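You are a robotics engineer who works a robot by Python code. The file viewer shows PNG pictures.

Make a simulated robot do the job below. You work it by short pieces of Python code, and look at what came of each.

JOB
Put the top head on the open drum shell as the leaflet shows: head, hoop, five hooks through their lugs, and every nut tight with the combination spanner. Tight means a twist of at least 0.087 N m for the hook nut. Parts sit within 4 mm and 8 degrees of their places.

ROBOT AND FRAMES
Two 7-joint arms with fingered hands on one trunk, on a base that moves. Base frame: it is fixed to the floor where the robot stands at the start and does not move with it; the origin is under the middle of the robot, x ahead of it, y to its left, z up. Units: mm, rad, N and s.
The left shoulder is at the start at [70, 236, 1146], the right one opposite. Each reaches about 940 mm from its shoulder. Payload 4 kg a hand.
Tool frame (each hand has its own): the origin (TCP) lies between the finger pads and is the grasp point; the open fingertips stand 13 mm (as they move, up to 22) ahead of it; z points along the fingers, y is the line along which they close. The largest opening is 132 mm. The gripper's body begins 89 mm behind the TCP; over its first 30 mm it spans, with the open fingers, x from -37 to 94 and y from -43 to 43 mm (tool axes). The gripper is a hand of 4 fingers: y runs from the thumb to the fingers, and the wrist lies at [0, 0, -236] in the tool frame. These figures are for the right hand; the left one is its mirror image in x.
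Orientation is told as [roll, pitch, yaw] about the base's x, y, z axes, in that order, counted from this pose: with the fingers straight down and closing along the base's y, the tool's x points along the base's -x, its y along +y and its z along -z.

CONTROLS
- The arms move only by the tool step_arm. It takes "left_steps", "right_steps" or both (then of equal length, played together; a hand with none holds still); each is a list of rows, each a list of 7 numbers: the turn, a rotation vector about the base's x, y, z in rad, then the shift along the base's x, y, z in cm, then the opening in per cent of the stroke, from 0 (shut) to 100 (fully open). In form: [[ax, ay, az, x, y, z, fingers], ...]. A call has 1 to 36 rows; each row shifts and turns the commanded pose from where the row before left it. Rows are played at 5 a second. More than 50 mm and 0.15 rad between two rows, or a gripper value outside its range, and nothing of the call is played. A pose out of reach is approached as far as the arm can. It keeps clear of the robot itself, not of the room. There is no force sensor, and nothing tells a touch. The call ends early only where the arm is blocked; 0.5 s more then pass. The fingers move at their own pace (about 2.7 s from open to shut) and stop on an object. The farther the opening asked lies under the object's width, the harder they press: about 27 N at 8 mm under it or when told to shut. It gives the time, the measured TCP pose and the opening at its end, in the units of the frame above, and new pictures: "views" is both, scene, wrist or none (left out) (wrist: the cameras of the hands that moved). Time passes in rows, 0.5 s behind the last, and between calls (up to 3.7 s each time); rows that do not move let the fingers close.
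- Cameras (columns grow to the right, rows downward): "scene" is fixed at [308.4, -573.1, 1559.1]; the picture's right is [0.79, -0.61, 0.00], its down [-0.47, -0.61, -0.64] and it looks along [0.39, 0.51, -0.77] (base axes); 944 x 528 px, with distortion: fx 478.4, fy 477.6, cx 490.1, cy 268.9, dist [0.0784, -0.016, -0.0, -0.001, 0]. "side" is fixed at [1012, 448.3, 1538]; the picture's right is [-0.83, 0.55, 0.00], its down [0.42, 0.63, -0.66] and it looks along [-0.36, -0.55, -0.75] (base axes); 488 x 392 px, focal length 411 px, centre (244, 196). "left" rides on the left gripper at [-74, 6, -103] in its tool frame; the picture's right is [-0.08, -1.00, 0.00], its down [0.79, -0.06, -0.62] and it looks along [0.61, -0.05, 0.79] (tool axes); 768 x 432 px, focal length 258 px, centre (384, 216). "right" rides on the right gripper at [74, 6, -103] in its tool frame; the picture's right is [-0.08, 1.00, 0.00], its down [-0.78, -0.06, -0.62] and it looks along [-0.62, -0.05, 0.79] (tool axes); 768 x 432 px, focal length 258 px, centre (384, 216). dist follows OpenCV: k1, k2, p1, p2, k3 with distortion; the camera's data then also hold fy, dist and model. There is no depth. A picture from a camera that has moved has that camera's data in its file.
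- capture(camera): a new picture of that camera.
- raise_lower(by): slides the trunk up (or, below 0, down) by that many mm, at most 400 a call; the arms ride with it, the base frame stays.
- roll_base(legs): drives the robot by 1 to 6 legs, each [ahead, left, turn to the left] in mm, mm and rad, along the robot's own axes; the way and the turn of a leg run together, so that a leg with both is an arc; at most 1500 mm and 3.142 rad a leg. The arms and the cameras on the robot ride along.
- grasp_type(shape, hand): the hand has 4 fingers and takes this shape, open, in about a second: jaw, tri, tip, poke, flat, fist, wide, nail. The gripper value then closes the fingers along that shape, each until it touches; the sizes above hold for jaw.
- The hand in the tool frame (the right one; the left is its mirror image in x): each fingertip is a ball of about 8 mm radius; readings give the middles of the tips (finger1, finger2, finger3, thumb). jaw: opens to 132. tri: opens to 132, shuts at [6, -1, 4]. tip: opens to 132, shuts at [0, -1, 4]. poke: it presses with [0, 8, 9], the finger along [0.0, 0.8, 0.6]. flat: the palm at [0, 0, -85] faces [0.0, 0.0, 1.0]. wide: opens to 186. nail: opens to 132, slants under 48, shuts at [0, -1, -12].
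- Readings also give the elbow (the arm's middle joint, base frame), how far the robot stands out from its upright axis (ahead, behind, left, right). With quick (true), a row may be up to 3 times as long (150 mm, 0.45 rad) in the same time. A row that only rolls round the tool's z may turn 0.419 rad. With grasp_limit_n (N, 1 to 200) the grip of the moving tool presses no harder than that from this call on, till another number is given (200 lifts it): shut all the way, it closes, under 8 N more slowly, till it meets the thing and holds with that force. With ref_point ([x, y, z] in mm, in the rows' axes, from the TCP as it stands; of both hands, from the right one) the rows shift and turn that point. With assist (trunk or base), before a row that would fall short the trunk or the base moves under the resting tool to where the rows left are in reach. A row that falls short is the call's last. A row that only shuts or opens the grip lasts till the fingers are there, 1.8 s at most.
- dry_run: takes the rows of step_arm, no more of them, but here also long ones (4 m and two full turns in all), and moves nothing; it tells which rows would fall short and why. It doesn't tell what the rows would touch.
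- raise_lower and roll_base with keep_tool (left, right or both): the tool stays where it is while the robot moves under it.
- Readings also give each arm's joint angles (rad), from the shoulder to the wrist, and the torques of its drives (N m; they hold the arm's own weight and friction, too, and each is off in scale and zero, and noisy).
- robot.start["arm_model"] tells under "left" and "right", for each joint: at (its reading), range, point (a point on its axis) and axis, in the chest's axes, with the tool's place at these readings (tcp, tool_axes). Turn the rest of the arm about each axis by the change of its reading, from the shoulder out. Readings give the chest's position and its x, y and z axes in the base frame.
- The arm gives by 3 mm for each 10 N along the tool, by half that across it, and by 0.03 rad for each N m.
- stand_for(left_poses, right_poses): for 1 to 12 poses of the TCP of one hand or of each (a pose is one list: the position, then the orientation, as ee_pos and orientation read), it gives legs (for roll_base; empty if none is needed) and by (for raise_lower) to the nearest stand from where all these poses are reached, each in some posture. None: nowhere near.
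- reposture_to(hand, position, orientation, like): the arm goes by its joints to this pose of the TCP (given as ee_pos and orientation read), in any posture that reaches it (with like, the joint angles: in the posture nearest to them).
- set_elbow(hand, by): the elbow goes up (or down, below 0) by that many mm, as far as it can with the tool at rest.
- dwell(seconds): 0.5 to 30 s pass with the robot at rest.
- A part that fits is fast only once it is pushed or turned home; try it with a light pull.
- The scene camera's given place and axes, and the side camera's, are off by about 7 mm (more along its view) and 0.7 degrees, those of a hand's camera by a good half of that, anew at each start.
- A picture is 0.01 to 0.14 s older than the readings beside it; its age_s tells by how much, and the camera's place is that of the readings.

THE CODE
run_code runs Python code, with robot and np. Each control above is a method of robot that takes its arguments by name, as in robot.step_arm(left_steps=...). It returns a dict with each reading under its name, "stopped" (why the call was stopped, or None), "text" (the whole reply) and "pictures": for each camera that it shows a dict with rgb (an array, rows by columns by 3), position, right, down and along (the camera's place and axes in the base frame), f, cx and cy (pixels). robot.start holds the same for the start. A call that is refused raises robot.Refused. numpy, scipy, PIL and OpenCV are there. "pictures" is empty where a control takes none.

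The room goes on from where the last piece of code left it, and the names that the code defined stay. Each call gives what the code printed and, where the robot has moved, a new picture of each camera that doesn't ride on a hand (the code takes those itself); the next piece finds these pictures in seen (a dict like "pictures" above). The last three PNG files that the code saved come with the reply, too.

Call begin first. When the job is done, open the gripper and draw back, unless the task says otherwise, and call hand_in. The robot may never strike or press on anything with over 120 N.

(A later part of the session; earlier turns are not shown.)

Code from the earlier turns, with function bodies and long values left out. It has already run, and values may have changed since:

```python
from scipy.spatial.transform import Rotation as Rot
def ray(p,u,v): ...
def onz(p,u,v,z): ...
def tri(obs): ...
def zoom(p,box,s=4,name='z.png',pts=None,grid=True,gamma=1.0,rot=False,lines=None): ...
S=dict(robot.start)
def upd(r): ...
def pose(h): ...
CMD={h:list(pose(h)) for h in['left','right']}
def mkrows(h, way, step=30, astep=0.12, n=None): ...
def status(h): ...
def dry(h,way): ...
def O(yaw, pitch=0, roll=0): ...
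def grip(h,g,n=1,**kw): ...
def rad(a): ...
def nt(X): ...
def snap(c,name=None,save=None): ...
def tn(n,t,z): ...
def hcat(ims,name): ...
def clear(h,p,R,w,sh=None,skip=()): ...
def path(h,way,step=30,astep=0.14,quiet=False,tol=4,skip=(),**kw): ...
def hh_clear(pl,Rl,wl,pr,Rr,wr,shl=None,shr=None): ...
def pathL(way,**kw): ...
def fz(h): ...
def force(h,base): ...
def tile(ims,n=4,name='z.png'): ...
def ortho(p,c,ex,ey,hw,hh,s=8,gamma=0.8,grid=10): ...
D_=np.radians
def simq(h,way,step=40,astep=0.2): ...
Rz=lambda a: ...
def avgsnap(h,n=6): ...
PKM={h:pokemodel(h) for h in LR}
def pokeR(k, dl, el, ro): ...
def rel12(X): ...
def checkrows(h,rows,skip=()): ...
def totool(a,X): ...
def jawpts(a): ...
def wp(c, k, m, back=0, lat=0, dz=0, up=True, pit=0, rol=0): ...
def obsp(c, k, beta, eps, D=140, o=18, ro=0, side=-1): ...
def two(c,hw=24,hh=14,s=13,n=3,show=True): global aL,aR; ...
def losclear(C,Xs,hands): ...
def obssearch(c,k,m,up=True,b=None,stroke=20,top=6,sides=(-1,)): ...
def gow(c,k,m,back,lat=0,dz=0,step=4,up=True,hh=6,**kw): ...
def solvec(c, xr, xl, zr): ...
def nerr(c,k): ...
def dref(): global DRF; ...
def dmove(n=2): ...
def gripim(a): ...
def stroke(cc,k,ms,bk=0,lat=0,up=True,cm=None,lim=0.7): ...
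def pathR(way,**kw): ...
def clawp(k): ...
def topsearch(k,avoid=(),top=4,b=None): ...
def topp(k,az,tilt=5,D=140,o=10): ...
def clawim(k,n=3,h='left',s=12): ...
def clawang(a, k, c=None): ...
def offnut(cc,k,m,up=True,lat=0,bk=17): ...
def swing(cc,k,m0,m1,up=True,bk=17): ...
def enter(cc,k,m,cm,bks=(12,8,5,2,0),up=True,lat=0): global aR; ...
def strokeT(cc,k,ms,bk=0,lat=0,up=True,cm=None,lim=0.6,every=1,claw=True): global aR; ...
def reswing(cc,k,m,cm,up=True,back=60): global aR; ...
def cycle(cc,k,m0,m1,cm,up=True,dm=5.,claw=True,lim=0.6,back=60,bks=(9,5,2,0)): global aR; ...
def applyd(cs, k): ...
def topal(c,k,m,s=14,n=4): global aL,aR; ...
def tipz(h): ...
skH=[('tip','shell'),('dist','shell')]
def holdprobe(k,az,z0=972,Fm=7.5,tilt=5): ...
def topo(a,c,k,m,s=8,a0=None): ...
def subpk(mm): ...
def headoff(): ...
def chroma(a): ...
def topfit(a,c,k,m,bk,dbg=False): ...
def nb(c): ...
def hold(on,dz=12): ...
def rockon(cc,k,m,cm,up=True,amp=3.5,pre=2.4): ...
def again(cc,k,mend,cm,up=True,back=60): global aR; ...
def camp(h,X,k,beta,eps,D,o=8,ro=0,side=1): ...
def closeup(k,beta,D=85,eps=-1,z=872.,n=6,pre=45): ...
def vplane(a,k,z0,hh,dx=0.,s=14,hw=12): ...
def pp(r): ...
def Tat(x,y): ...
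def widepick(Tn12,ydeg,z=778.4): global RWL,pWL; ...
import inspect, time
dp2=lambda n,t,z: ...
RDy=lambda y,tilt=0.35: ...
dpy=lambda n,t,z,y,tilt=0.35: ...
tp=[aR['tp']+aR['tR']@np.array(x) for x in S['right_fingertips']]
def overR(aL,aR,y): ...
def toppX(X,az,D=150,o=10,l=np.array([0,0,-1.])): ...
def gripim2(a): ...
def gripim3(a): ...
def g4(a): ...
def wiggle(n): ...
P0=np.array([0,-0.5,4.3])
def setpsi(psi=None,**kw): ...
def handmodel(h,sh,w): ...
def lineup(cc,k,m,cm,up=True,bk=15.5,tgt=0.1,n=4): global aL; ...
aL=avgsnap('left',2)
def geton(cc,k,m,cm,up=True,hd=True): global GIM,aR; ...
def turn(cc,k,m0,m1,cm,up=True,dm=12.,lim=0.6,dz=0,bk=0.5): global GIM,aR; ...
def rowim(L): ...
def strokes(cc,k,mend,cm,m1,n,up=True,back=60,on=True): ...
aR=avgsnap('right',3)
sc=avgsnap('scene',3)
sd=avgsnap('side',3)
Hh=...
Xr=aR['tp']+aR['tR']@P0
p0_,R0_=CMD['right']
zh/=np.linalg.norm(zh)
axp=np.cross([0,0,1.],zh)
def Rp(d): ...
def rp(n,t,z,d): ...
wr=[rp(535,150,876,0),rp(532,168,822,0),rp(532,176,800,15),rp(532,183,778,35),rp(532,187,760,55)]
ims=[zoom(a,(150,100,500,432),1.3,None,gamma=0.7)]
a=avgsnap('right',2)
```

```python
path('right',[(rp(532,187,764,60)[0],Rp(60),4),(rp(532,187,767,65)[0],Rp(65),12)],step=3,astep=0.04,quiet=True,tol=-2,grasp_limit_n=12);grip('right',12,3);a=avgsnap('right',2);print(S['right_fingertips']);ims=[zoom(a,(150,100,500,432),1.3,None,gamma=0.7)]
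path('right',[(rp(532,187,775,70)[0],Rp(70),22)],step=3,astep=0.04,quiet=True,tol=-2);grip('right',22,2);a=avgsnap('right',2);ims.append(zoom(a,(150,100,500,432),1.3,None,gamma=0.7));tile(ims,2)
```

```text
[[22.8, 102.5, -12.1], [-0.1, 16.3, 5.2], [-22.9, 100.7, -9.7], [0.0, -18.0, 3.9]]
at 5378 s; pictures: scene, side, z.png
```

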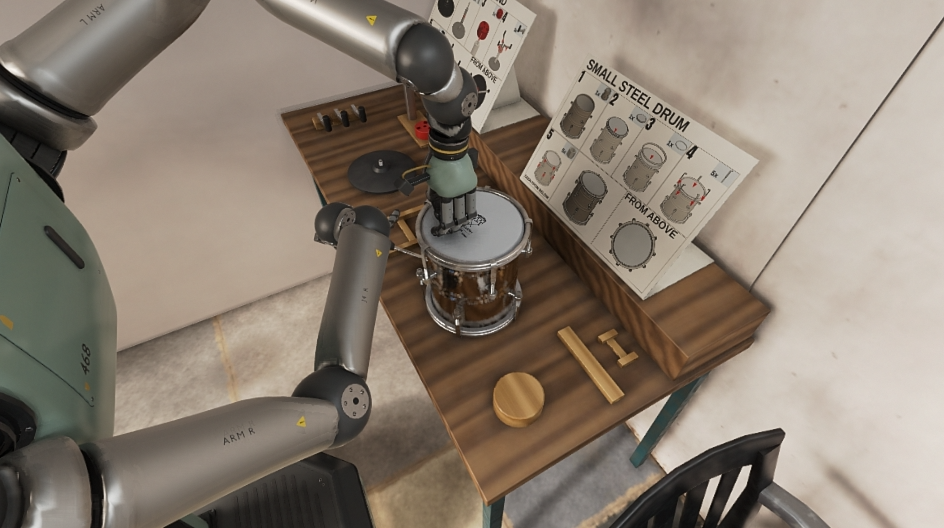

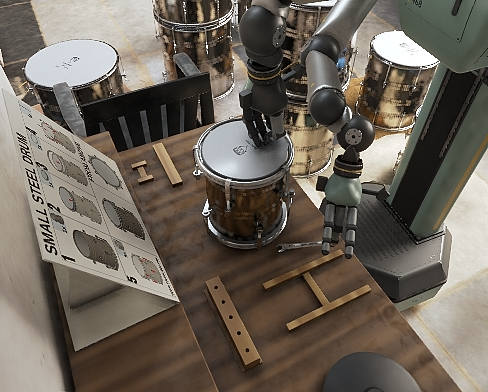

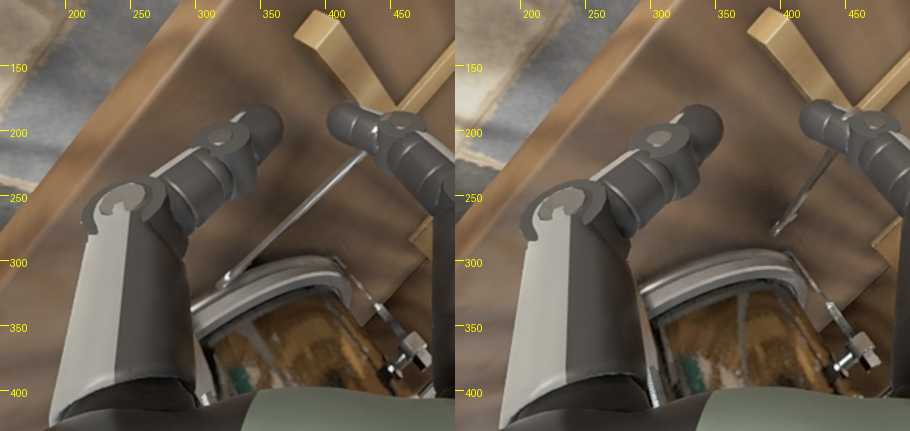

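```python
print(dmove(2),status('left'));hold(False);print(dmove(2))
a=avgsnap('right',4);print(S['right_fingertips'],status('right'));sd=avgsnap('side',4)
hcat([zoom(a,(370,150,500,300),5,None,gamma=0.7),zoom(sd,(265,195,375,285),6,None)],'z.png')
```

```text
[ 0.87 -2.86  0.29] left p=[616.4 -62.6 978. ] o=[-0.003 -0.09  -3.139] w=0.0 err=[0.5 2.3 2.6] aerr=[0.002 0.003 0.002] q=[ 2.12  0.22 -2.21  1.41 -1.19  0.69  1.33]
[ 0.87 -2.75  0.2 ]
[[22.8, 102.5, -12.1], [0.1, 23.4, 5.4], [-22.4, 100.0, -10.4], [0.6, -23.6, 4.1]] right p=[551.7 110.6 777.7] o=[ 0.501 -0.054 -0.76 ] w=27.6 err=[ 0.1  0.7 -1.3] aerr=[0.002 0.005 0.001] q=[ 0.82 -0.21 -1.1   1.28 -1.12 -1.    1.33]
at 5379 s; pictures: scene, side, z.png
```

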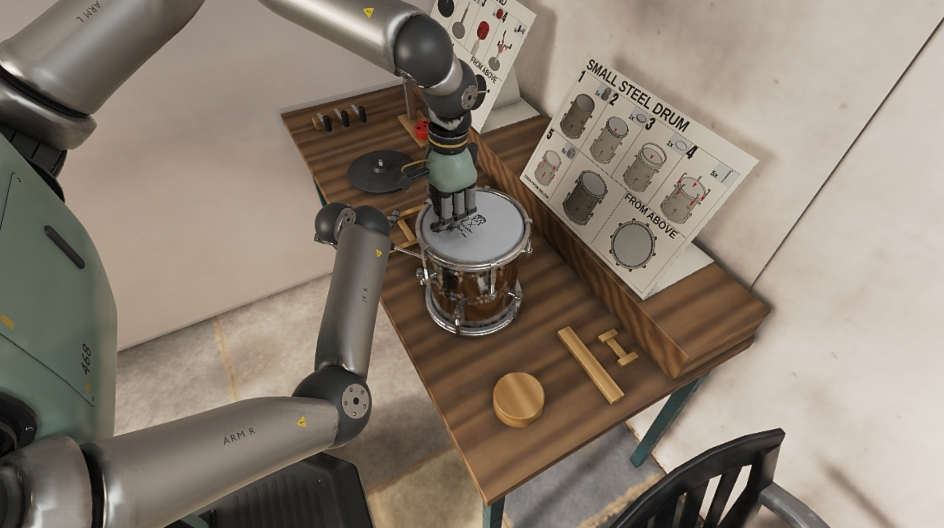

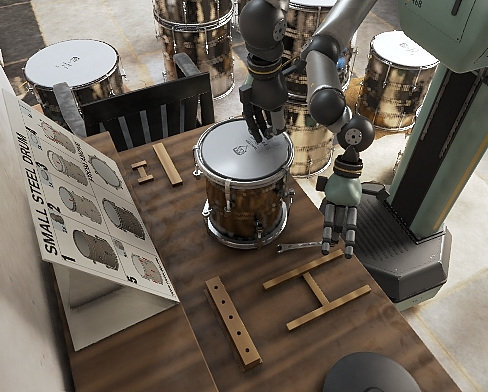

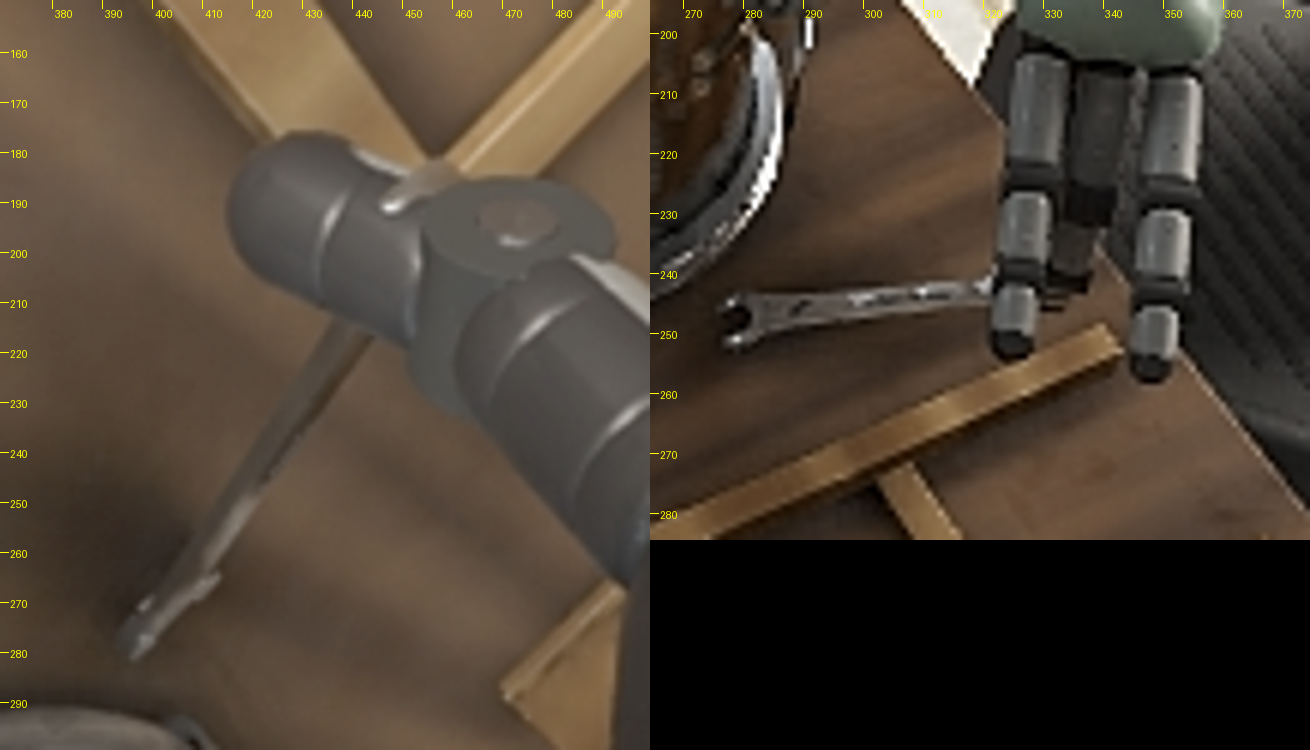

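```python
applyd([],0)
def ontool(a,u,v,x=0.):
    o,d=ray(a,u,v);o=totool(a,o);d=d@a['tR'];return o+d*(x-o[0])/d[0]
print('tip',np.round(ontool(a,430,191),1),'ring',np.round(ontool(a,444,200),1),'dip',np.round(ontool(a,467,205),1),'dip side',np.round(ontool(a,473,193,10),1))
Hh,e_=tri([(a,402,272),(sd,279,248)]);print(Hh,e_,nt(Hh),totool(a,Hh))
PR=ontool(a,444,200);Xr=a['tp']+a['tR']@PR;print(nt(Xr),np.linalg.norm(Hh-Xr),np.degrees(np.arctan2(*(Hh-Xr)[[1,0]])))
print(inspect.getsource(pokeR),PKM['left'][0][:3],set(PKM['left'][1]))
```

```text
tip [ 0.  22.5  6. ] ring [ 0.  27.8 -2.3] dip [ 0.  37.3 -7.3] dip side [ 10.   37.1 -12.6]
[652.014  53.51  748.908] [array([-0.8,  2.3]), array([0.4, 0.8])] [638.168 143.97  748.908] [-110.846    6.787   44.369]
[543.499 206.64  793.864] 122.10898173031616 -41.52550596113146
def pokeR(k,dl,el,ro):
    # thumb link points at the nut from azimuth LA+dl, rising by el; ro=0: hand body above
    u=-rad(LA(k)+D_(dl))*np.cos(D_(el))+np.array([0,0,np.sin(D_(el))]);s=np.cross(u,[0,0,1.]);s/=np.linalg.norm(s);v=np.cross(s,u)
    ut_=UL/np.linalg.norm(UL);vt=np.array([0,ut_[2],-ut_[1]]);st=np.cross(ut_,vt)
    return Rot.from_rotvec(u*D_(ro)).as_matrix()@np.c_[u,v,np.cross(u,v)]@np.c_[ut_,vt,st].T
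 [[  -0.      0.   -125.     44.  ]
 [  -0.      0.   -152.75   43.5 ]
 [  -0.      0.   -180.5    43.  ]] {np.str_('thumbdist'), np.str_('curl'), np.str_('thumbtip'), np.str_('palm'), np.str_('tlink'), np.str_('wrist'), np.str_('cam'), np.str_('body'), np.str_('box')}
at 5379 s; pictures: none, as the robot has not moved
```

```python
PR=np.array([0,28.5,-1.5]);Rs=Rp(56);print(np.round(Rs@[0,0.68,-0.73],2))
def rq(n,t,z):return (tn(n,t,z)-Rs@PR,Rs)
wr=[rq(510,195,792),rq(476,185,788),rq(476,185,765),rq(477,185,747)]
print([clear('right',*w,28) for w in wr],simq('right',wr),dry('right',wr)[:40])
pL_,RL_=CMD['left'];path('left',[(pL_+[0,0,70],RL_)],step=25,quiet=True,skip=skH,tol=0)
pathR(wr,step=8,quiet=True,tol=1);a=avgsnap('right',3);sd=avgsnap('side',3);sc=avgsnap('scene',3)
hcat([zoom(a,(330,150,500,340),4,None,gamma=0.7),zoom(sd,(275,185,385,275),6,None)],'z.png');print(status('right'))
```

```text
[-0.06  0.06  0.99]
[(3.3, 'thumbtip', 'table'), (23.3, 'thumbtip', 'table'), (13.5, 'fintip', 'table'), (5.1, 'fintip', 'table')] ((0.32, 2, 0), (58, 'slab', 24), array([ 0.77,  0.09, -1.55,  1.65, -0.38, -0.94,  1.13])) every row is in reach
right fingertips a
right p=[486.1 102.7 726.3] o=[ 0.747 -0.085 -0.78 ] w=27.5 err=[ 0.7  1.4 -0.3] aerr=[-0.001 -0.001 -0.001] q=[ 0.77  0.09 -1.56  1.65 -0.38 -0.95  1.13]
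at 5385 s; pictures: scene, side, z.png
```

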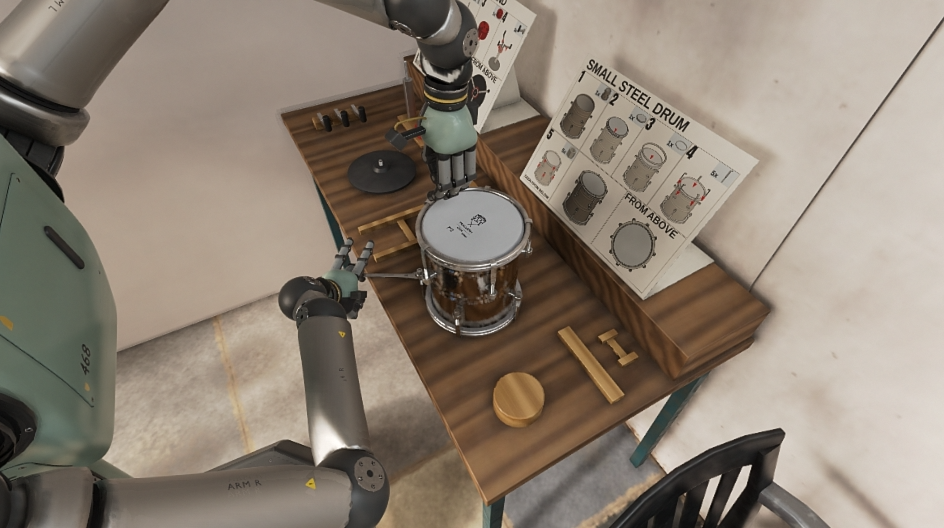

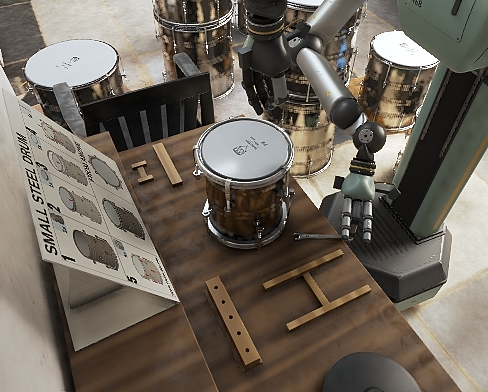

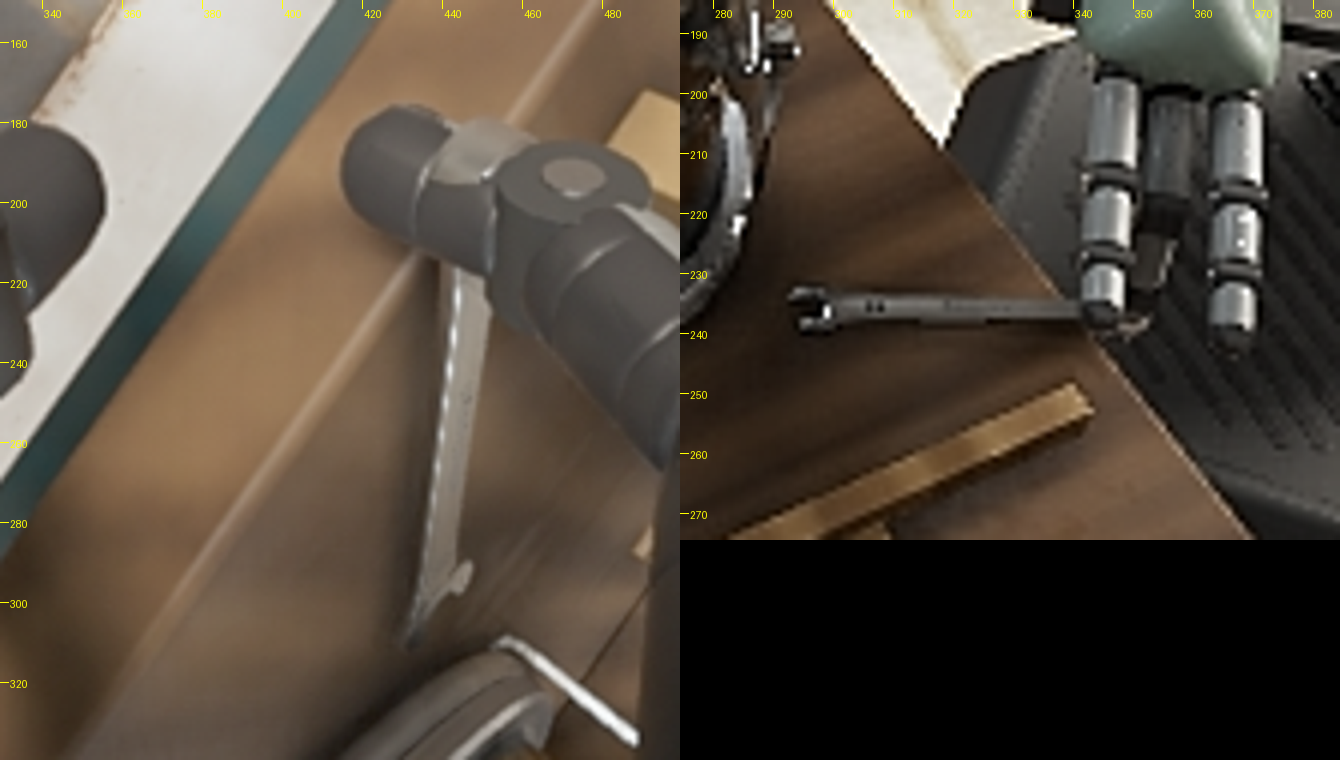

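```python
Hh=onz(a,438,299,743);print(nt(Hh),nt(onz(sd,296.5,236,743)));Xr=a['tp']+a['tR']@PR;uh=(Hh-Xr)*[1,1,0];uh/=np.linalg.norm(uh);azh=np.arctan2(uh[1],uh[0]);print(nt(Xr),np.degrees(azh),np.linalg.norm(Hh-Xr))
FT=np.array([0,23.,5.]);res=[]
for fl in(0,np.pi):
    for lean in(8,15,25):
        for ly in(-12,0,12):
            for s_ in(50,60):
                R_=O(azh+fl)@Rot.from_euler('x',D_(lean)).as_matrix()
                if (R_@FT)[2]>(R_@[0,-24,4.])[2]:R_=O(azh+fl)@Rot.from_euler('x',-D_(lean)).as_matrix()
                R_=Rot.from_rotvec(np.cross([0,0,1.],uh)*D_(ly)).as_matrix()@R_
                p_=np.r_[(Xr+s_*uh)[:2],752.5]-R_@FT
                c=clear('left',p_,R_,30,sh='jaw',skip=[('fin','table'),('thumb','table')]);h_=hh_clear(p_,R_,30,a['tp']+[0,0,10],a['tR'],28)
                res.append((round(min(c[0],h_[0]),1),round(fl),lean,ly,s_,c,h_,p_,R_))
res.sort(key=lambda r:-r[0])
for r in res[:7]:print(r[:7],simq('left',[(r[7]+[0,0,300],r[8]),(r[7],r[8])]))
```

```text
[589.272 133.893 743.   ] [581.923 126.23  743.   ]
[476.977 187.698 746.87 ] -33.6221504530418 124.57913365682336
(4.9, 3, 25, 0, 60, (11.1, 'thumbtip', 'hrest'), (4.9, 'fin', 'spare')) ((0.18, 3, 4), (28, 'hoop', 18), array([ 1.78,  0.38, -2.34,  1.87, -1.24, -0.22,  1.08]))
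(2.6, 0, 25, 12, 60, (13.8, 'fin', 'hrest'), (2.6, 'fin', 'sparetip')) ((-0.62, 7, 15), (24, 'lug4', 24), array([ 1.33,  0.74, -1.61,  1.38, -1.42,  0.34,  3.43]))
(2.1, 3, 15, 0, 60, (4.2, 'thumbtip', 'hrest'), (2.1, 'fin', 'spare')) ((0.2, 5, 4), (34, 'hoop', 19), array([ 1.76,  0.56, -2.26,  1.87, -1.16, -0.17,  0.89]))
(0.4, 3, 8, 0, 60, (0.4, 'thumbdist', 'hrest'), (1.0, 'fin', 'spare')) ((0.2, 5, 4), (41, 'hoop', 19), array([ 1.74,  0.66, -2.22,  1.84, -1.11, -0.11,  0.76]))
(-0.1, 0, 15, 12, 60, (-0.1, 'cam', 'hook4'), (4.4, 'fin', 'sparedist')) ((-0.72, 7, 15), (12, 'hook4', 18), array([ 1.4 ,  0.71, -1.7 ,  1.49, -1.41,  0.21,  3.57]))
(-1.0, 3, 25, 12, 50, (-1.0, 'box', 'shell'), (9.5, 'fin', 'spare')) ((0.1, 3, 4), (-2, 'hoop', 18), array([ 1.77,  0.27, -2.38,  1.72, -1.28,  0.03,  0.95]))
(-3.5, 3, 15, 12, 50, (-3.5, 'box', 'lug4'), (6.3, 'fin', 'spare')) ((0.11, 3, 4), (1, 'hoop', 18), array([ 1.77,  0.41, -2.32,  1.7 , -1.22,  0.08,  0.81]))
at 5385 s; pictures: none, as the robot has not moved
```

```python
R_=O(azh+np.pi)@Rot.from_euler('x',D_(25)).as_matrix()
if (R_@FT)[2]>(R_@[0,-24,4.])[2]:R_=O(azh+np.pi)@Rot.from_euler('x',-D_(25)).as_matrix()
RP_=Rot.from_rotvec(np.cross([0,0,1.],uh)*D_(4)).as_matrix()@R_;XP=np.r_[(Xr+57*uh)[:2],0];pp_=lambda z:(XP+[0,0,z]-RP_@FT,RP_)
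skP=[('fin','table'),('thumb','table')]
print(clear('left',*pp_(750),30,skip=skP),hh_clear(*pp_(750),30,a['tp']+[0,0,15],a['tR'],28))
grip('left',23,3,grasp_limit_n=200)
wl=[(pp_(1060)[0]+[20,40,0],RP_),(pp_(900)[0]+[20,30,0],RP_),(pp_(800)[0]+[10,0,0],RP_),pp_(765)];print(simq('left',wl),dry('left',wl)[:40])
pathL(wl,step=25,quiet=True,skip=skP,hh=1);upd(robot.dwell(seconds=0.5));aL=avgsnap('left',3);aR=avgsnap('right',2)
vh=np.cross([0,0,1.],uh);tp=[aL['tp']+aL['tR']@np.array(x) for x in S['left_fingertips']];print([np.round([(x-Xr)@uh,(x-Xr)@vh,x[2]],1) for x in tp])
tile([ortho(aL,XP+[0,0,745],uh,vh,75,25,s=8,gamma=0.7),zoom(aR,(330,150,560,340),2.5,None,gamma=0.7)],1)
```

```text
(8.8, 'thumbtip', 'hrest') (7.7, 'palm', 'spare')
((0.11, 3, 5), (17, 'hoop', 20), array([ 1.82,  0.34, -2.36,  1.85, -1.25, -0.11,  1.05])) every row is in reach
left fingertips at
hand-hand (3.7, 'fin', 'spare')
REFUSED clearance (-7.8, 'box', 'flange', 20)
Traceback (most recent call last):
  File "code705", line 8, in <module>
    pathL(wl,step=25,quiet=True,skip=skP,hh=1);upd(robot.dwell(seconds=0.5));aL=avgsnap('left',3);aR=avgsnap('right',2)
    ~~~~~^^^^^^^^^^^^^^^^^^^^^^^^^^^^^^^^^^^^^
  File "code143", line 7, in pathL
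    return path('left',way,**kw)
  File "code63", line 67, in path
    if c[0]<tol:print('REFUSED clearance',c);raise Stop()
                                             ^^^^^^^^^^^^
Stop
at 5386 s; pictures: scene, side
```

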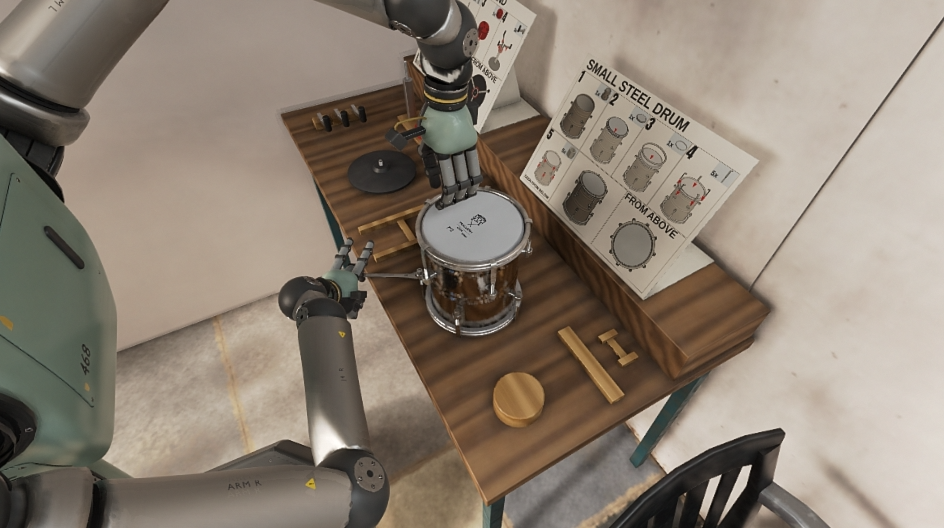

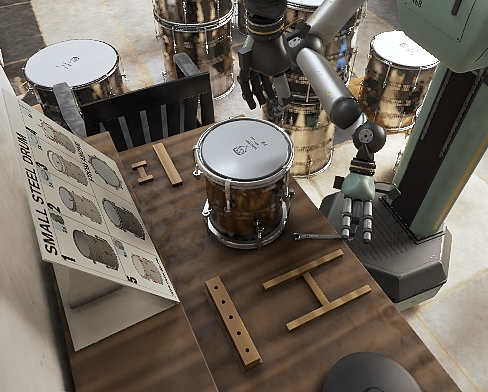

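```python
def hhpathL(way):
    rows,e=mkrows('left',way,15,0.1);p,R=CMD['left'];p=p.copy();best=(1e9,)
    for r_ in rows:
        p=p+np.array(r_[3:6])*10;R=Rot.from_rotvec(r_[:3]).as_matrix()@R;best=min(best,hh_clear(p,R,r_[6]*1.32,*pose('right'),S['right_grip_width']))
    return best,checkrows('left',rows,skP)
res=[]
for d1 in([0,60],[-10,50],[10,70],[-20,40]):
    for d2 in([0,0],[8,10],[15,30],[5,25],[20,45]):
        wl=[(pp_(1060)[0]+[*d1,0],RP_),(pp_(900)[0]+[*d1,0],RP_),(pp_(835)[0]+[*((np.array(d1)+d2)/2),0],RP_),(pp_(795)[0]+[*d2,0],RP_),pp_(765)]
        h_,c=hhpathL(wl);res.append((min(h_[0],c[0]),d1,d2,h_,c,wl))
res.sort(key=lambda r:-r[0])
for r in res[:4]:print(r[:5])
wl=res[0][5];print(simq('left',wl))
```

```text
(-9.0, [10, 70], [8, 10], (-9.0, 'fintip', 'sparedist'), (1.6, 'box', 'flange', 36))
(-9.5, [0, 60], [8, 10], (-9.5, 'fintip', 'sparedist'), (1.6, 'box', 'flange', 35))
(-9.5, [10, 70], [0, 0], (-9.5, 'fintip', 'sparedist'), (-0.2, 'box', 'flange', 36))
(-10.3, [-10, 50], [8, 10], (-10.3, 'fintip', 'sparedist'), (1.6, 'box', 'flange', 35))
((0.09, 3, 6), (20, 'hoop', 19), array([ 1.82,  0.34, -2.36,  1.85, -1.25, -0.11,  1.05]))
at 5386 s; pictures: none, as the robot has not moved
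```

```python
t0=time.time();res=[];TT=np.array([0,-24,4.])
for dph in(0,20,40):
    Rr=Rz(D_(dph))@Rs;pr=Xr-Rr@PR
    for who,PT in(('th',TT),('fi',FT)):
      for yw in((0,-25,25) if who=='th' else (0,)):
        for lean in(8,20):
            for ly in(0,12):
                for s_ in((40,52) if who=='th' else (57,)):
                    sg=1 if ((O(0)@Rot.from_euler('x',0.1).as_matrix())@PT)[2]<(O(0)@PT)[2] else -1
                    R_=Rot.from_rotvec(np.cross([0,0,1.],uh)*D_(ly)).as_matrix()@O(azh+np.pi+D_(yw))@Rot.from_euler('x',sg*D_(lean)).as_matrix()
                    p_=np.r_[(Xr+s_*uh)[:2],752.5]-R_@PT
                    c=min(clear('left',p_+[0,0,dz],R_,30,sh='jaw',skip=skP) for dz in(0,60,120,180))
                    if c[0]<4:continue
                    h_=min(hh_clear(p_+[0,0,dz],R_,30,pr+[0,0,dr],Rr,28) for dz,dr in((0,0),(0,22),(40,0),(80,0)))
                    res.append((round(min(c[0],h_[0]),1),dph,who,yw,lean,ly,s_,c,h_,p_,R_))
res.sort(key=lambda r:-r[0])
for r in res[:6]:print(r[:9],simq('left',[(r[9]+[0,0,300],r[10]),(r[9],r[10])]))
for dph in(20,40):Rr=Rz(D_(dph))@Rs;print(dph,clear('right',Xr-Rr@PR,Rr,28),simq('right',[(Xr-Rr@PR,Rr)]))
print(time.time()-t0)
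```

```text
(5.0, 0, 'th', 0, 20, 12, 52, (7.7, 'box', 'lug4'), (5.0, 'fintip', 'spare')) ((0.19, 3, 4), (26, 'lug4', 23), array([ 1.67,  0.68, -2.18,  1.56, -1.04,  0.49,  0.53]))
(4.5, 20, 'th', 25, 20, 12, 52, (17.0, 'thumb', 'hrest'), (4.5, 'palm', 'spare')) ((0.27, 3, 3), (35, 'lug4', 24), array([ 1.66,  0.79, -2.13,  1.69, -0.97,  0.31,  0.99]))
(0.8, 0, 'th', 25, 20, 12, 52, (17.0, 'thumb', 'hrest'), (0.8, 'thumb', 'sparedist')) ((0.27, 3, 3), (35, 'lug4', 24), array([ 1.66,  0.79, -2.13,  1.69, -0.97,  0.31,  0.99]))
(-0.6, 0, 'fi', 0, 20, 0, 57, (6.5, 'thumbtip', 'hrest'), (-0.6, 'fin', 'spare')) ((0.19, 3, 4), (33, 'hoop', 18), array([ 1.77,  0.47, -2.3 ,  1.89, -1.2 , -0.21,  0.99]))
(-3.0, 20, 'th', 25, 8, 12, 40, (13.0, 'box', 'lug4'), (-3.0, 'findist', 'palm')) ((0.22, 3, 4), (26, 'hook4', 18), array([ 1.71,  0.65, -2.19,  1.72, -1.06,  0.22,  1.11]))
(-3.1, 0, 'th', 0, 8, 0, 52, (22.7, 'thumb', 'hrest'), (-3.1, 'fin', 'spare')) ((0.27, 5, 4), (50, 'hoop', 24), array([ 1.69,  0.78, -2.15,  1.86, -0.99,  0.06,  0.66]))
20 (4.8, 'fintip', 'table') ((0.52, 2, 0), (38, 'slab', 24), array([ 0.85,  0.13, -1.5 ,  1.57, -0.59, -0.58,  1.  ]))
40 (-5.8, 'thumb', 'table') ((0.49, 2, 3), (25, 'slab', 24), array([ 0.97,  0.09, -1.51,  1.39, -0.74, -0.2 ,  0.79]))
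5.589134931564331
at 5386 s; pictures: none, as the robot has not moved
```

```python
t0=time.time();res=[]
for tr in(-130,):
  Xq=tn(477,tr,746)
  for azq in(-8,-28):
    uq=rad(D_(azq))
    for dph in(0,15):
      Rr=Rz(D_(dph))@Rs;pr=Xq-Rr@PR
      for who,PT in(('th',TT),('fi',FT)):
        for lean in(10,22):
            for ly in(12,22,32) if who=='th' else (6,12):
                for s_ in((35,48) if who=='th' else (55,)):
                    sg=1 if ((O(0)@Rot.from_euler('x',0.1).as_matrix())@PT)[2]<(O(0)@PT)[2] else -1
                    R_=Rot.from_rotvec(np.cross([0,0,1.],uq)*D_(ly)).as_matrix()@O(D_(azq)+np.pi)@Rot.from_euler('x',sg*D_(lean)).as_matrix()
                    p_=np.r_[(Xq+s_*uq)[:2],752.5]-R_@PT
                    c=min(clear('left',p_+[0,0,dz],R_,30,sh='jaw',skip=[('thumb' if who=='th' else 'fin','table')]) for dz in(0,60,120,180))
                    if c[0]<-1:continue
                    h_=min(hh_clear(p_+[0,0,dz],R_,30,pr+[0,0,dr],Rr,28) for dz,dr in((0,0),(0,22),(40,0),(80,0)))
                    res.append((round(min(c[0]+3,h_[0]),1),azq,dph,who,lean,ly,s_,c,h_,p_,R_))
res.sort(key=lambda r:-r[0])
for r in res[:8]:print(r[:9],simq('left',[(r[9]+[0,0,330],r[10]),(r[9],r[10])]))
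for dph in(0,15):Rr=Rz(D_(dph))@Rs;w=[(Xq+[0,0,80]-Rr@PR,Rr),(Xq-Rr@PR,Rr)];print(dph,clear('right',Xq-Rr@PR,Rr,28),simq('right',w),dry('right',w)[:50])
print(time.time()-t0)
```

```text
(6.1, -28, 0, 'th', 10, 22, 48, (3.1, 'fintip', 'table'), (6.3, 'fintip', 'spare')) ((0.08, 2, 14), (45, 'hook1', 20), array([ 1.58, -0.33, -2.35,  0.83, -1.01,  0.93,  1.02]))
(4.4, -28, 0, 'th', 10, 12, 48, (7.3, 'fintip', 'table'), (4.4, 'thumbdist', 'sparedist')) ((0.26, 2, 14), (51, 'hoop', 19), array([ 1.63, -0.15, -2.16,  1.15, -0.97,  0.55,  1.12]))
(4.2, -8, 15, 'th', 10, 22, 48, (1.2, 'body', 'hook1'), (4.3, 'thumbdist', 'sparedist')) ((0.28, 5, 0), (6, 'hoop', 18), array([ 1.59, -0.1 , -2.19,  1.05, -0.93,  0.73,  1.38]))
(3.4, -28, 0, 'th', 22, 12, 48, (2.8, 'body', 'hoop'), (3.4, 'thumbdist', 'sparedist')) ((0.29, 5, 0), (6, 'hoop', 18), array([ 1.6 ,  0.02, -2.12,  1.25, -0.8 ,  0.56,  1.13]))
(1.8, -8, 15, 'th', 10, 12, 48, (7.3, 'fintip', 'table'), (1.8, 'thumbdist', 'sparedist')) ((0.28, 5, 0), (23, 'hoop', 19), array([ 1.63, -0.02, -2.13,  1.29, -0.89,  0.44,  1.48]))
(0.1, -28, 0, 'fi', 22, 6, 55, (21.0, 'thumbtip', 'table'), (0.1, 'findist', 'spare')) ((-0.18, 2, 4), (70, 'block', 24), array([ 1.58, -0.5 , -2.3 ,  0.86, -1.4 ,  0.39,  1.02]))
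(-0.0, -8, 15, 'fi', 22, 6, 55, (21.0, 'thumbtip', 'table'), (-0.0, 'findist', 'spare')) ((-0.16, 2, 4), (64, 'hoop', 24), array([ 1.6 , -0.48, -2.39,  0.83, -1.37,  0.59,  1.28]))
(0.0, -28, 0, 'fi', 22, 12, 55, (20.7, 'thumbtip', 'table'), (0.0, 'findist', 'spare')) ((-0.25, 2, 13), (62, 'block', 24), array([ 1.54, -0.65, -2.63,  0.63, -1.37,  0.76,  0.88]))
0 (5.1, 'fintip', 'table') ((0.23, 4, 8), (57, 'slab', 24), array([ 0.65,  0.97, -1.38,  2.11, -0.35, -0.54,  0.95])) every row is in reach
right fingertips at the last
15 (4.9, 'fintip', 'table') ((0.34, 4, 8), (42, 'slab', 24), array([ 0.75,  0.97, -1.38,  2.  , -0.52, -0.27,  0.84])) every row is in reach
right fingertips at the last
5.151251554489136
at 5386 s; pictures: scene, side
```

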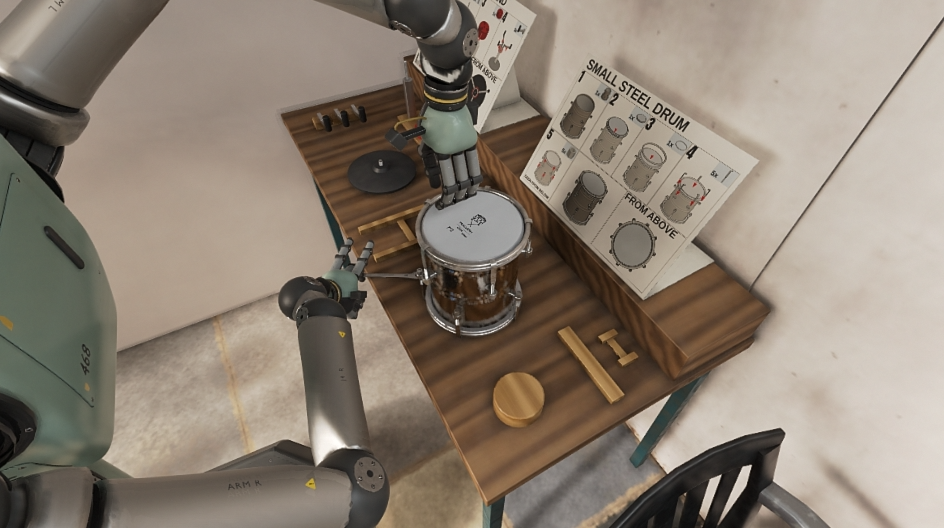

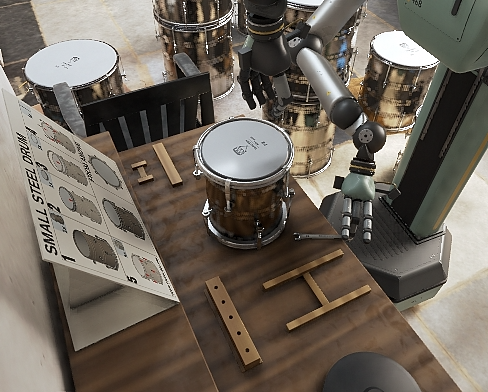

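```python
sg=1 if ((O(0)@Rot.from_euler('x',0.1).as_matrix())@TT)[2]<(O(0)@TT)[2] else -1
RP_=Rot.from_rotvec(np.cross([0,0,1.],uh)*D_(12)).as_matrix()@O(azh+np.pi)@Rot.from_euler('x',sg*D_(20)).as_matrix()
XP=np.r_[(Xr+52*uh)[:2],0];pp_=lambda z:(XP+[0,0,z]-RP_@TT,RP_);vh=np.cross([0,0,1.],uh)
wl=[(pp_(1060)[0]+[0,20,0],RP_),(pp_(900)[0]+[0,8,0],RP_),(pp_(830)[0]+4*uh,RP_),(pp_(790)[0]+4*uh,RP_),pp_(764)];print(hhpathL(wl),simq('left',wl),dry('left',wl)[:40])
pathL(wl,step=25,quiet=True,skip=skP,hh=1,tol=2);upd(robot.dwell(seconds=0.5));aL=avgsnap('left',3);aR=avgsnap('right',2)
tp=[aL['tp']+aL['tR']@np.array(x) for x in S['left_fingertips']];print([np.round([(x-Xr)@uh,(x-Xr)@vh,x[2]],1) for x in tp],np.round([(aL['position']-XP)@uh,(aL['position']-XP)@vh,aL['position'][2]]))
tile([ortho(aL,XP+[0,0,745],uh,vh,75,25,s=8,gamma=0.7),zoom(aR,(330,150,560,340),2.5,None,gamma=0.7)],1)
```

```text
((7.9, 'findist', 'spare'), (9.3, 'box', 'hook4', 27)) ((0.15, 3, 4), (25, 'hook4', 22), array([ 1.7 ,  0.69, -2.18,  1.58, -1.05,  0.5 ,  0.54])) every row is in reach
left fingertips at
hand-hand (7.9, 'findist', 'spare')
[array([ 33.4, -42.6, 783.8]), array([ 55.3, -42.3, 778.6]), array([ 77.7, -42.5, 773.8]), array([ 51.4,   3.2, 765.3])] [-44.   6. 887.]
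at 5392 s; pictures: scene, side, z.png
```

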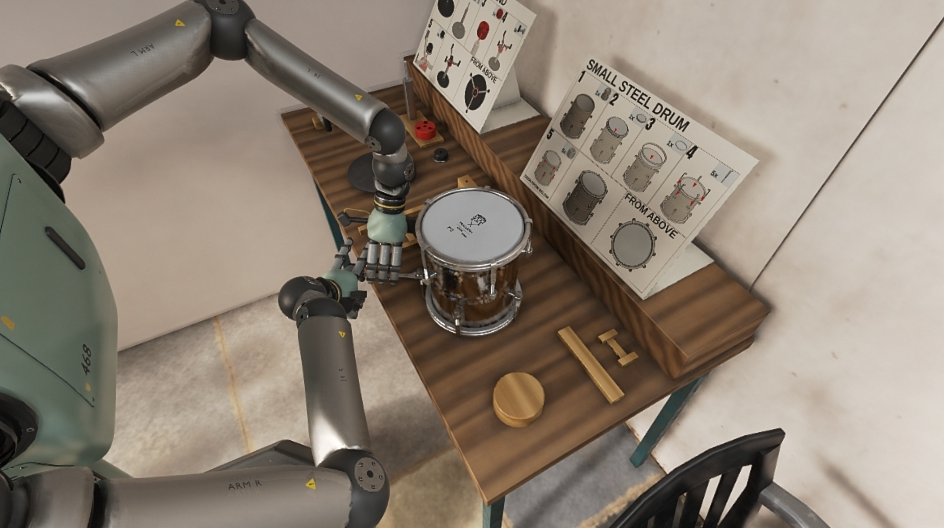

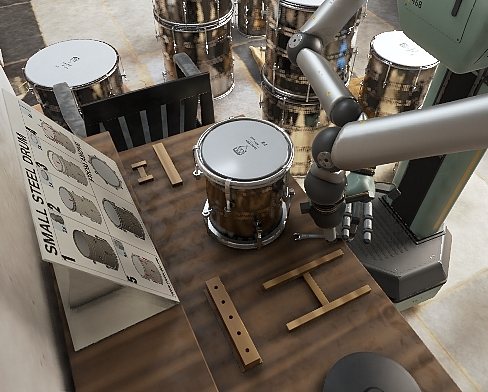

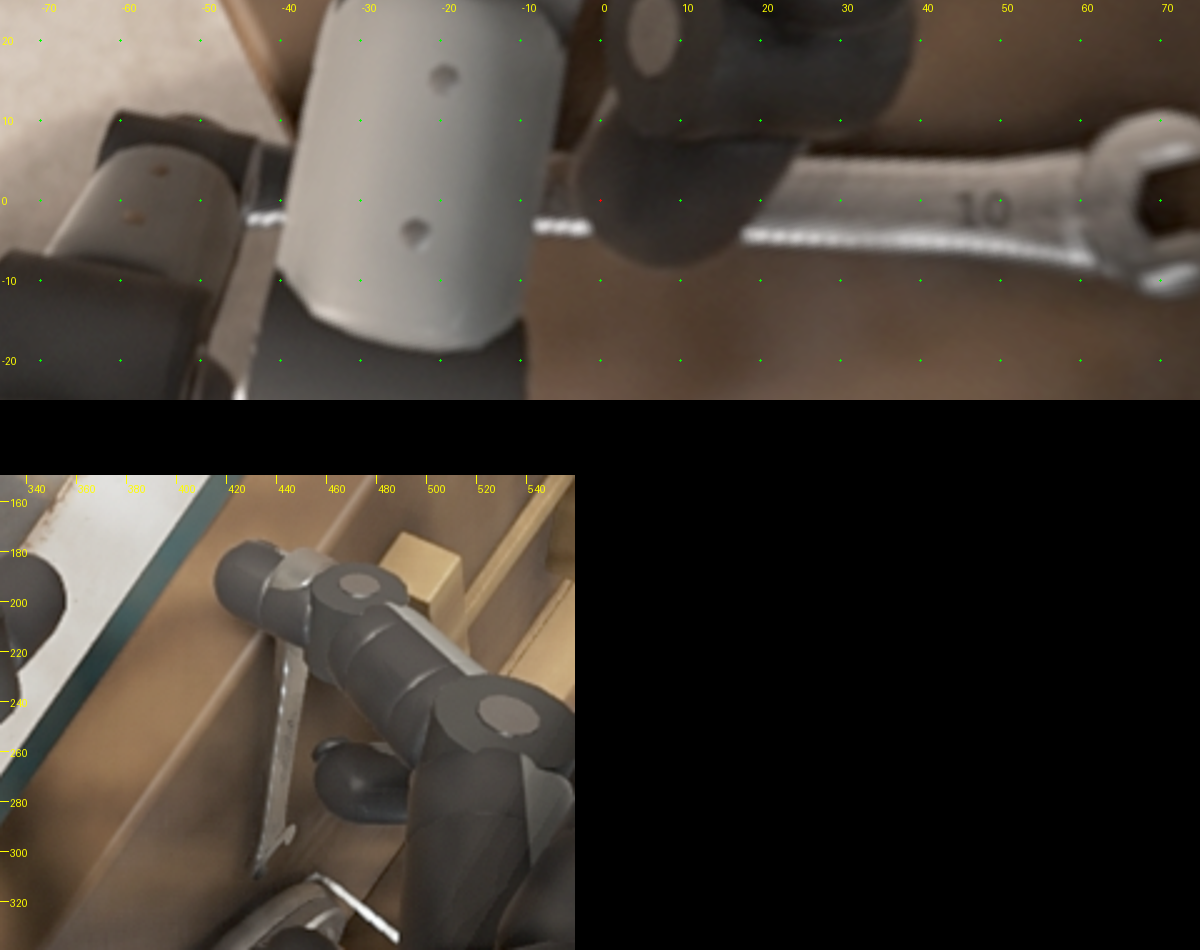

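```python
XP=XP-1.6*vh;path('left',[pp_(759)],step=3,quiet=True,skip=skP,tol=-1);bL=fz('left')[1];bR=fz('right')[1]
for z in(755,752.5,750.5,748.5,747,745.5):
    path('left',[pp_(z)],step=2,quiet=True,skip=skP,tol=-1);F=force('left',bL);print(z,F,force('right',bR),np.round(pose('left')[0]-CMD['left'][0],1),S['left_fingertips'][3])
    if F[2]>11:break
zP=z;ims=[];pr0=CMD['right'][0].copy()
for dz in(0,3,6,9):
    if dz:path('right',[(pr0+[0,0,dz],Rs)],step=0.5,quiet=True,tol=0)
    aR=snap('right');print(dz,force('right',bR),force('left',bL),np.round(aR['tp']-CMD['right'][0],1),S['right_fingertips'][1]);ims.append(zoom(aR,(400,160,500,320),3.4,None,gamma=0.7))
tile(ims,4)
```

```text
755 [-0.   1.   2.6] [-0.4 -1.  -1.1] [1.3 1.8 1.9] [0.5, -23.6, 3.0]
752.5 [0.2 0.4 3.7] [-1.6 -1.3 -1.7] [0.4 0.2 3.8] [0.5, -23.6, 3.0]
750.5 [-0.5  1.5  7.9] [-3.  -3.5  0.1] [0.6 0.5 5.4] [0.5, -23.6, 3.0]
748.5 [-0.8  3.5 11.6] [ 0.2  0.4 -3.2] [1.  0.9 6.6] [-0.1, -22.7, 2.5]
0 [ 0.2  0.4 -3.2] [-0.8  3.5 11.6] [-0.1  3.5 -1. ] [0.2, 21.9, 4.6]
3 [-1.3 -0.2 -5.6] [-1.2 -0.2 10.8] [ 0.1  3.2 -2.6] [0.1, 21.1, 5.5]
6 [  1.    1.5 -10.4] [-1.1  0.7 14.3] [ 0.4  3.7 -3.7] [-0.1, 22.2, 4.3]
9 [  2.   -0.8 -11.8] [-1.1  1.3 15.8] [ 0.8  2.6 -4.9] [0.9, 20.7, 5.2]
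at 5400 s; pictures: scene, side, z.png
```

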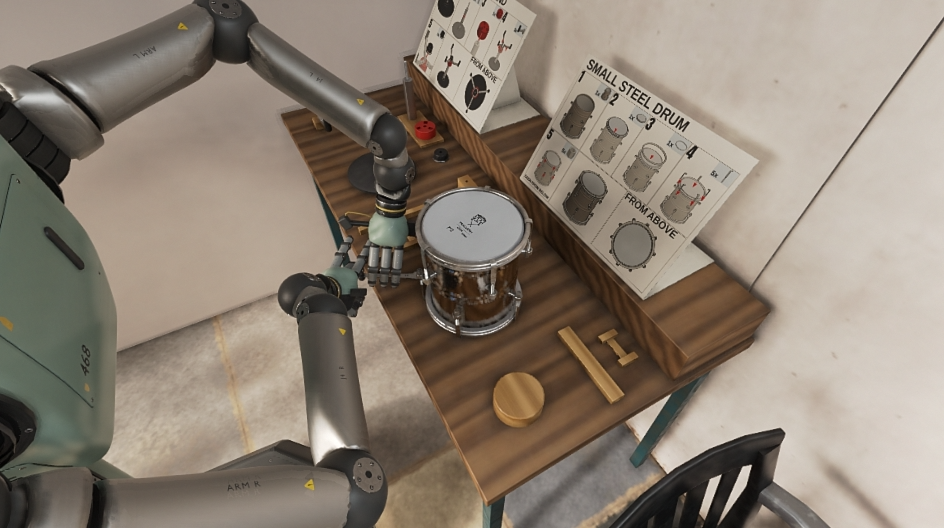

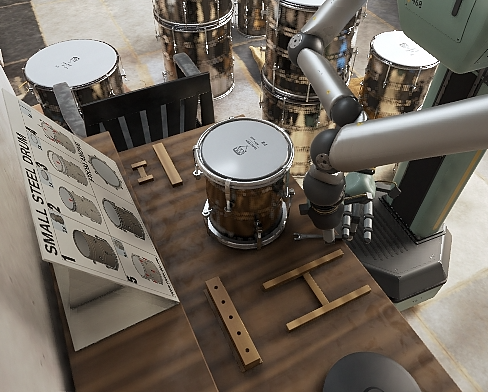

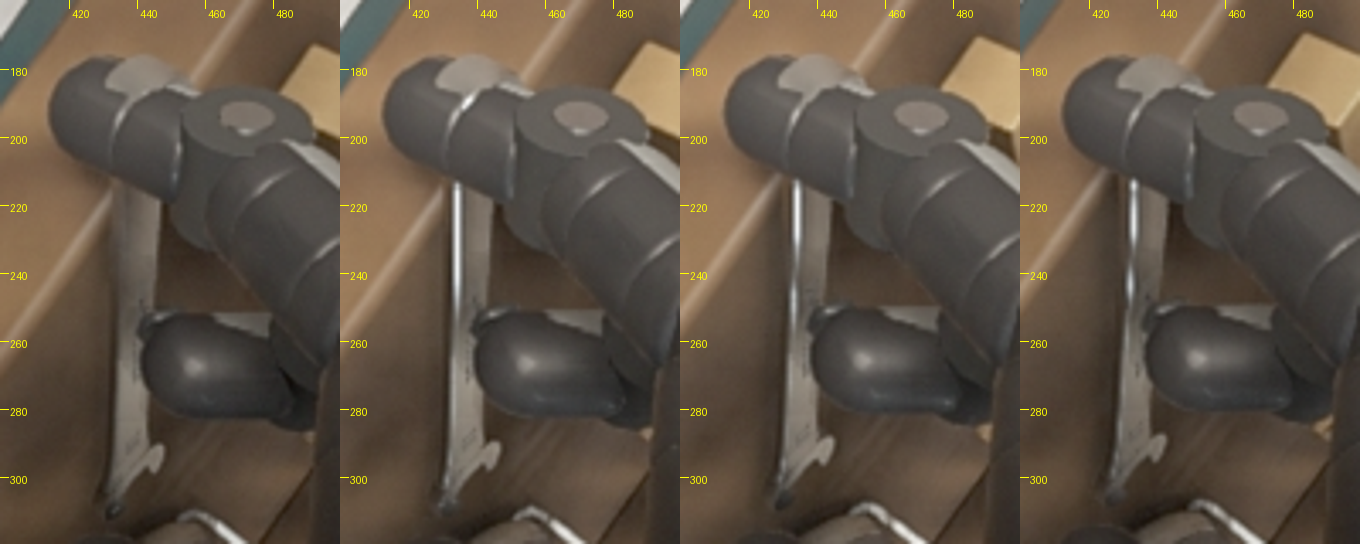

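```python
ims=[]
def rtw(dz,d):R=Rz(D_(d))@Rs;return (pr0+Rs@PR+[0,0,dz]-R@PR,R)
for dz in(9,11,13,15,18):
    path('right',[rtw(dz,d) for d in(4,-4,4,-4,4,0)],step=5,astep=0.05,quiet=True,tol=0)
    aR=snap('right');F=force('right',bR);print(dz,F,force('left',bL),np.round(aR['tp']-CMD['right'][0],1),S['right_fingertips'][1]);ims.append(zoom(aR,(390,160,490,320),2.7,None,gamma=0.7))
    if F[2]>-3.5 and dz>10:break
tile(ims,5)
```

```text
9 [  1.3  -3.  -11.7] [-1.3  3.6 21. ] [ 1.4  2.8 -3.7] [0.1, 21.6, 4.5]
11 [  2.8   0.  -14. ] [-1.5  3.4 21.5] [ 1.5  3.7 -3.4] [0.1, 21.6, 4.5]
13 [  1.9  -1.1 -13.8] [-0.9  4.2 23.4] [ 0.6  3.3 -3.9] [0.1, 21.6, 4.5]
15 [  2.1   0.8 -17.9] [-1.3  3.4 25.6] [ 0.7  3.8 -4.6] [0.2, 23.1, 5.1]
18 [  3.9   1.9 -20. ] [-1.5  4.7 27.8] [ 0.6  3.9 -4.9] [-0.1, 21.8, 5.4]
at 5418 s; pictures: scene, side, z.png
```

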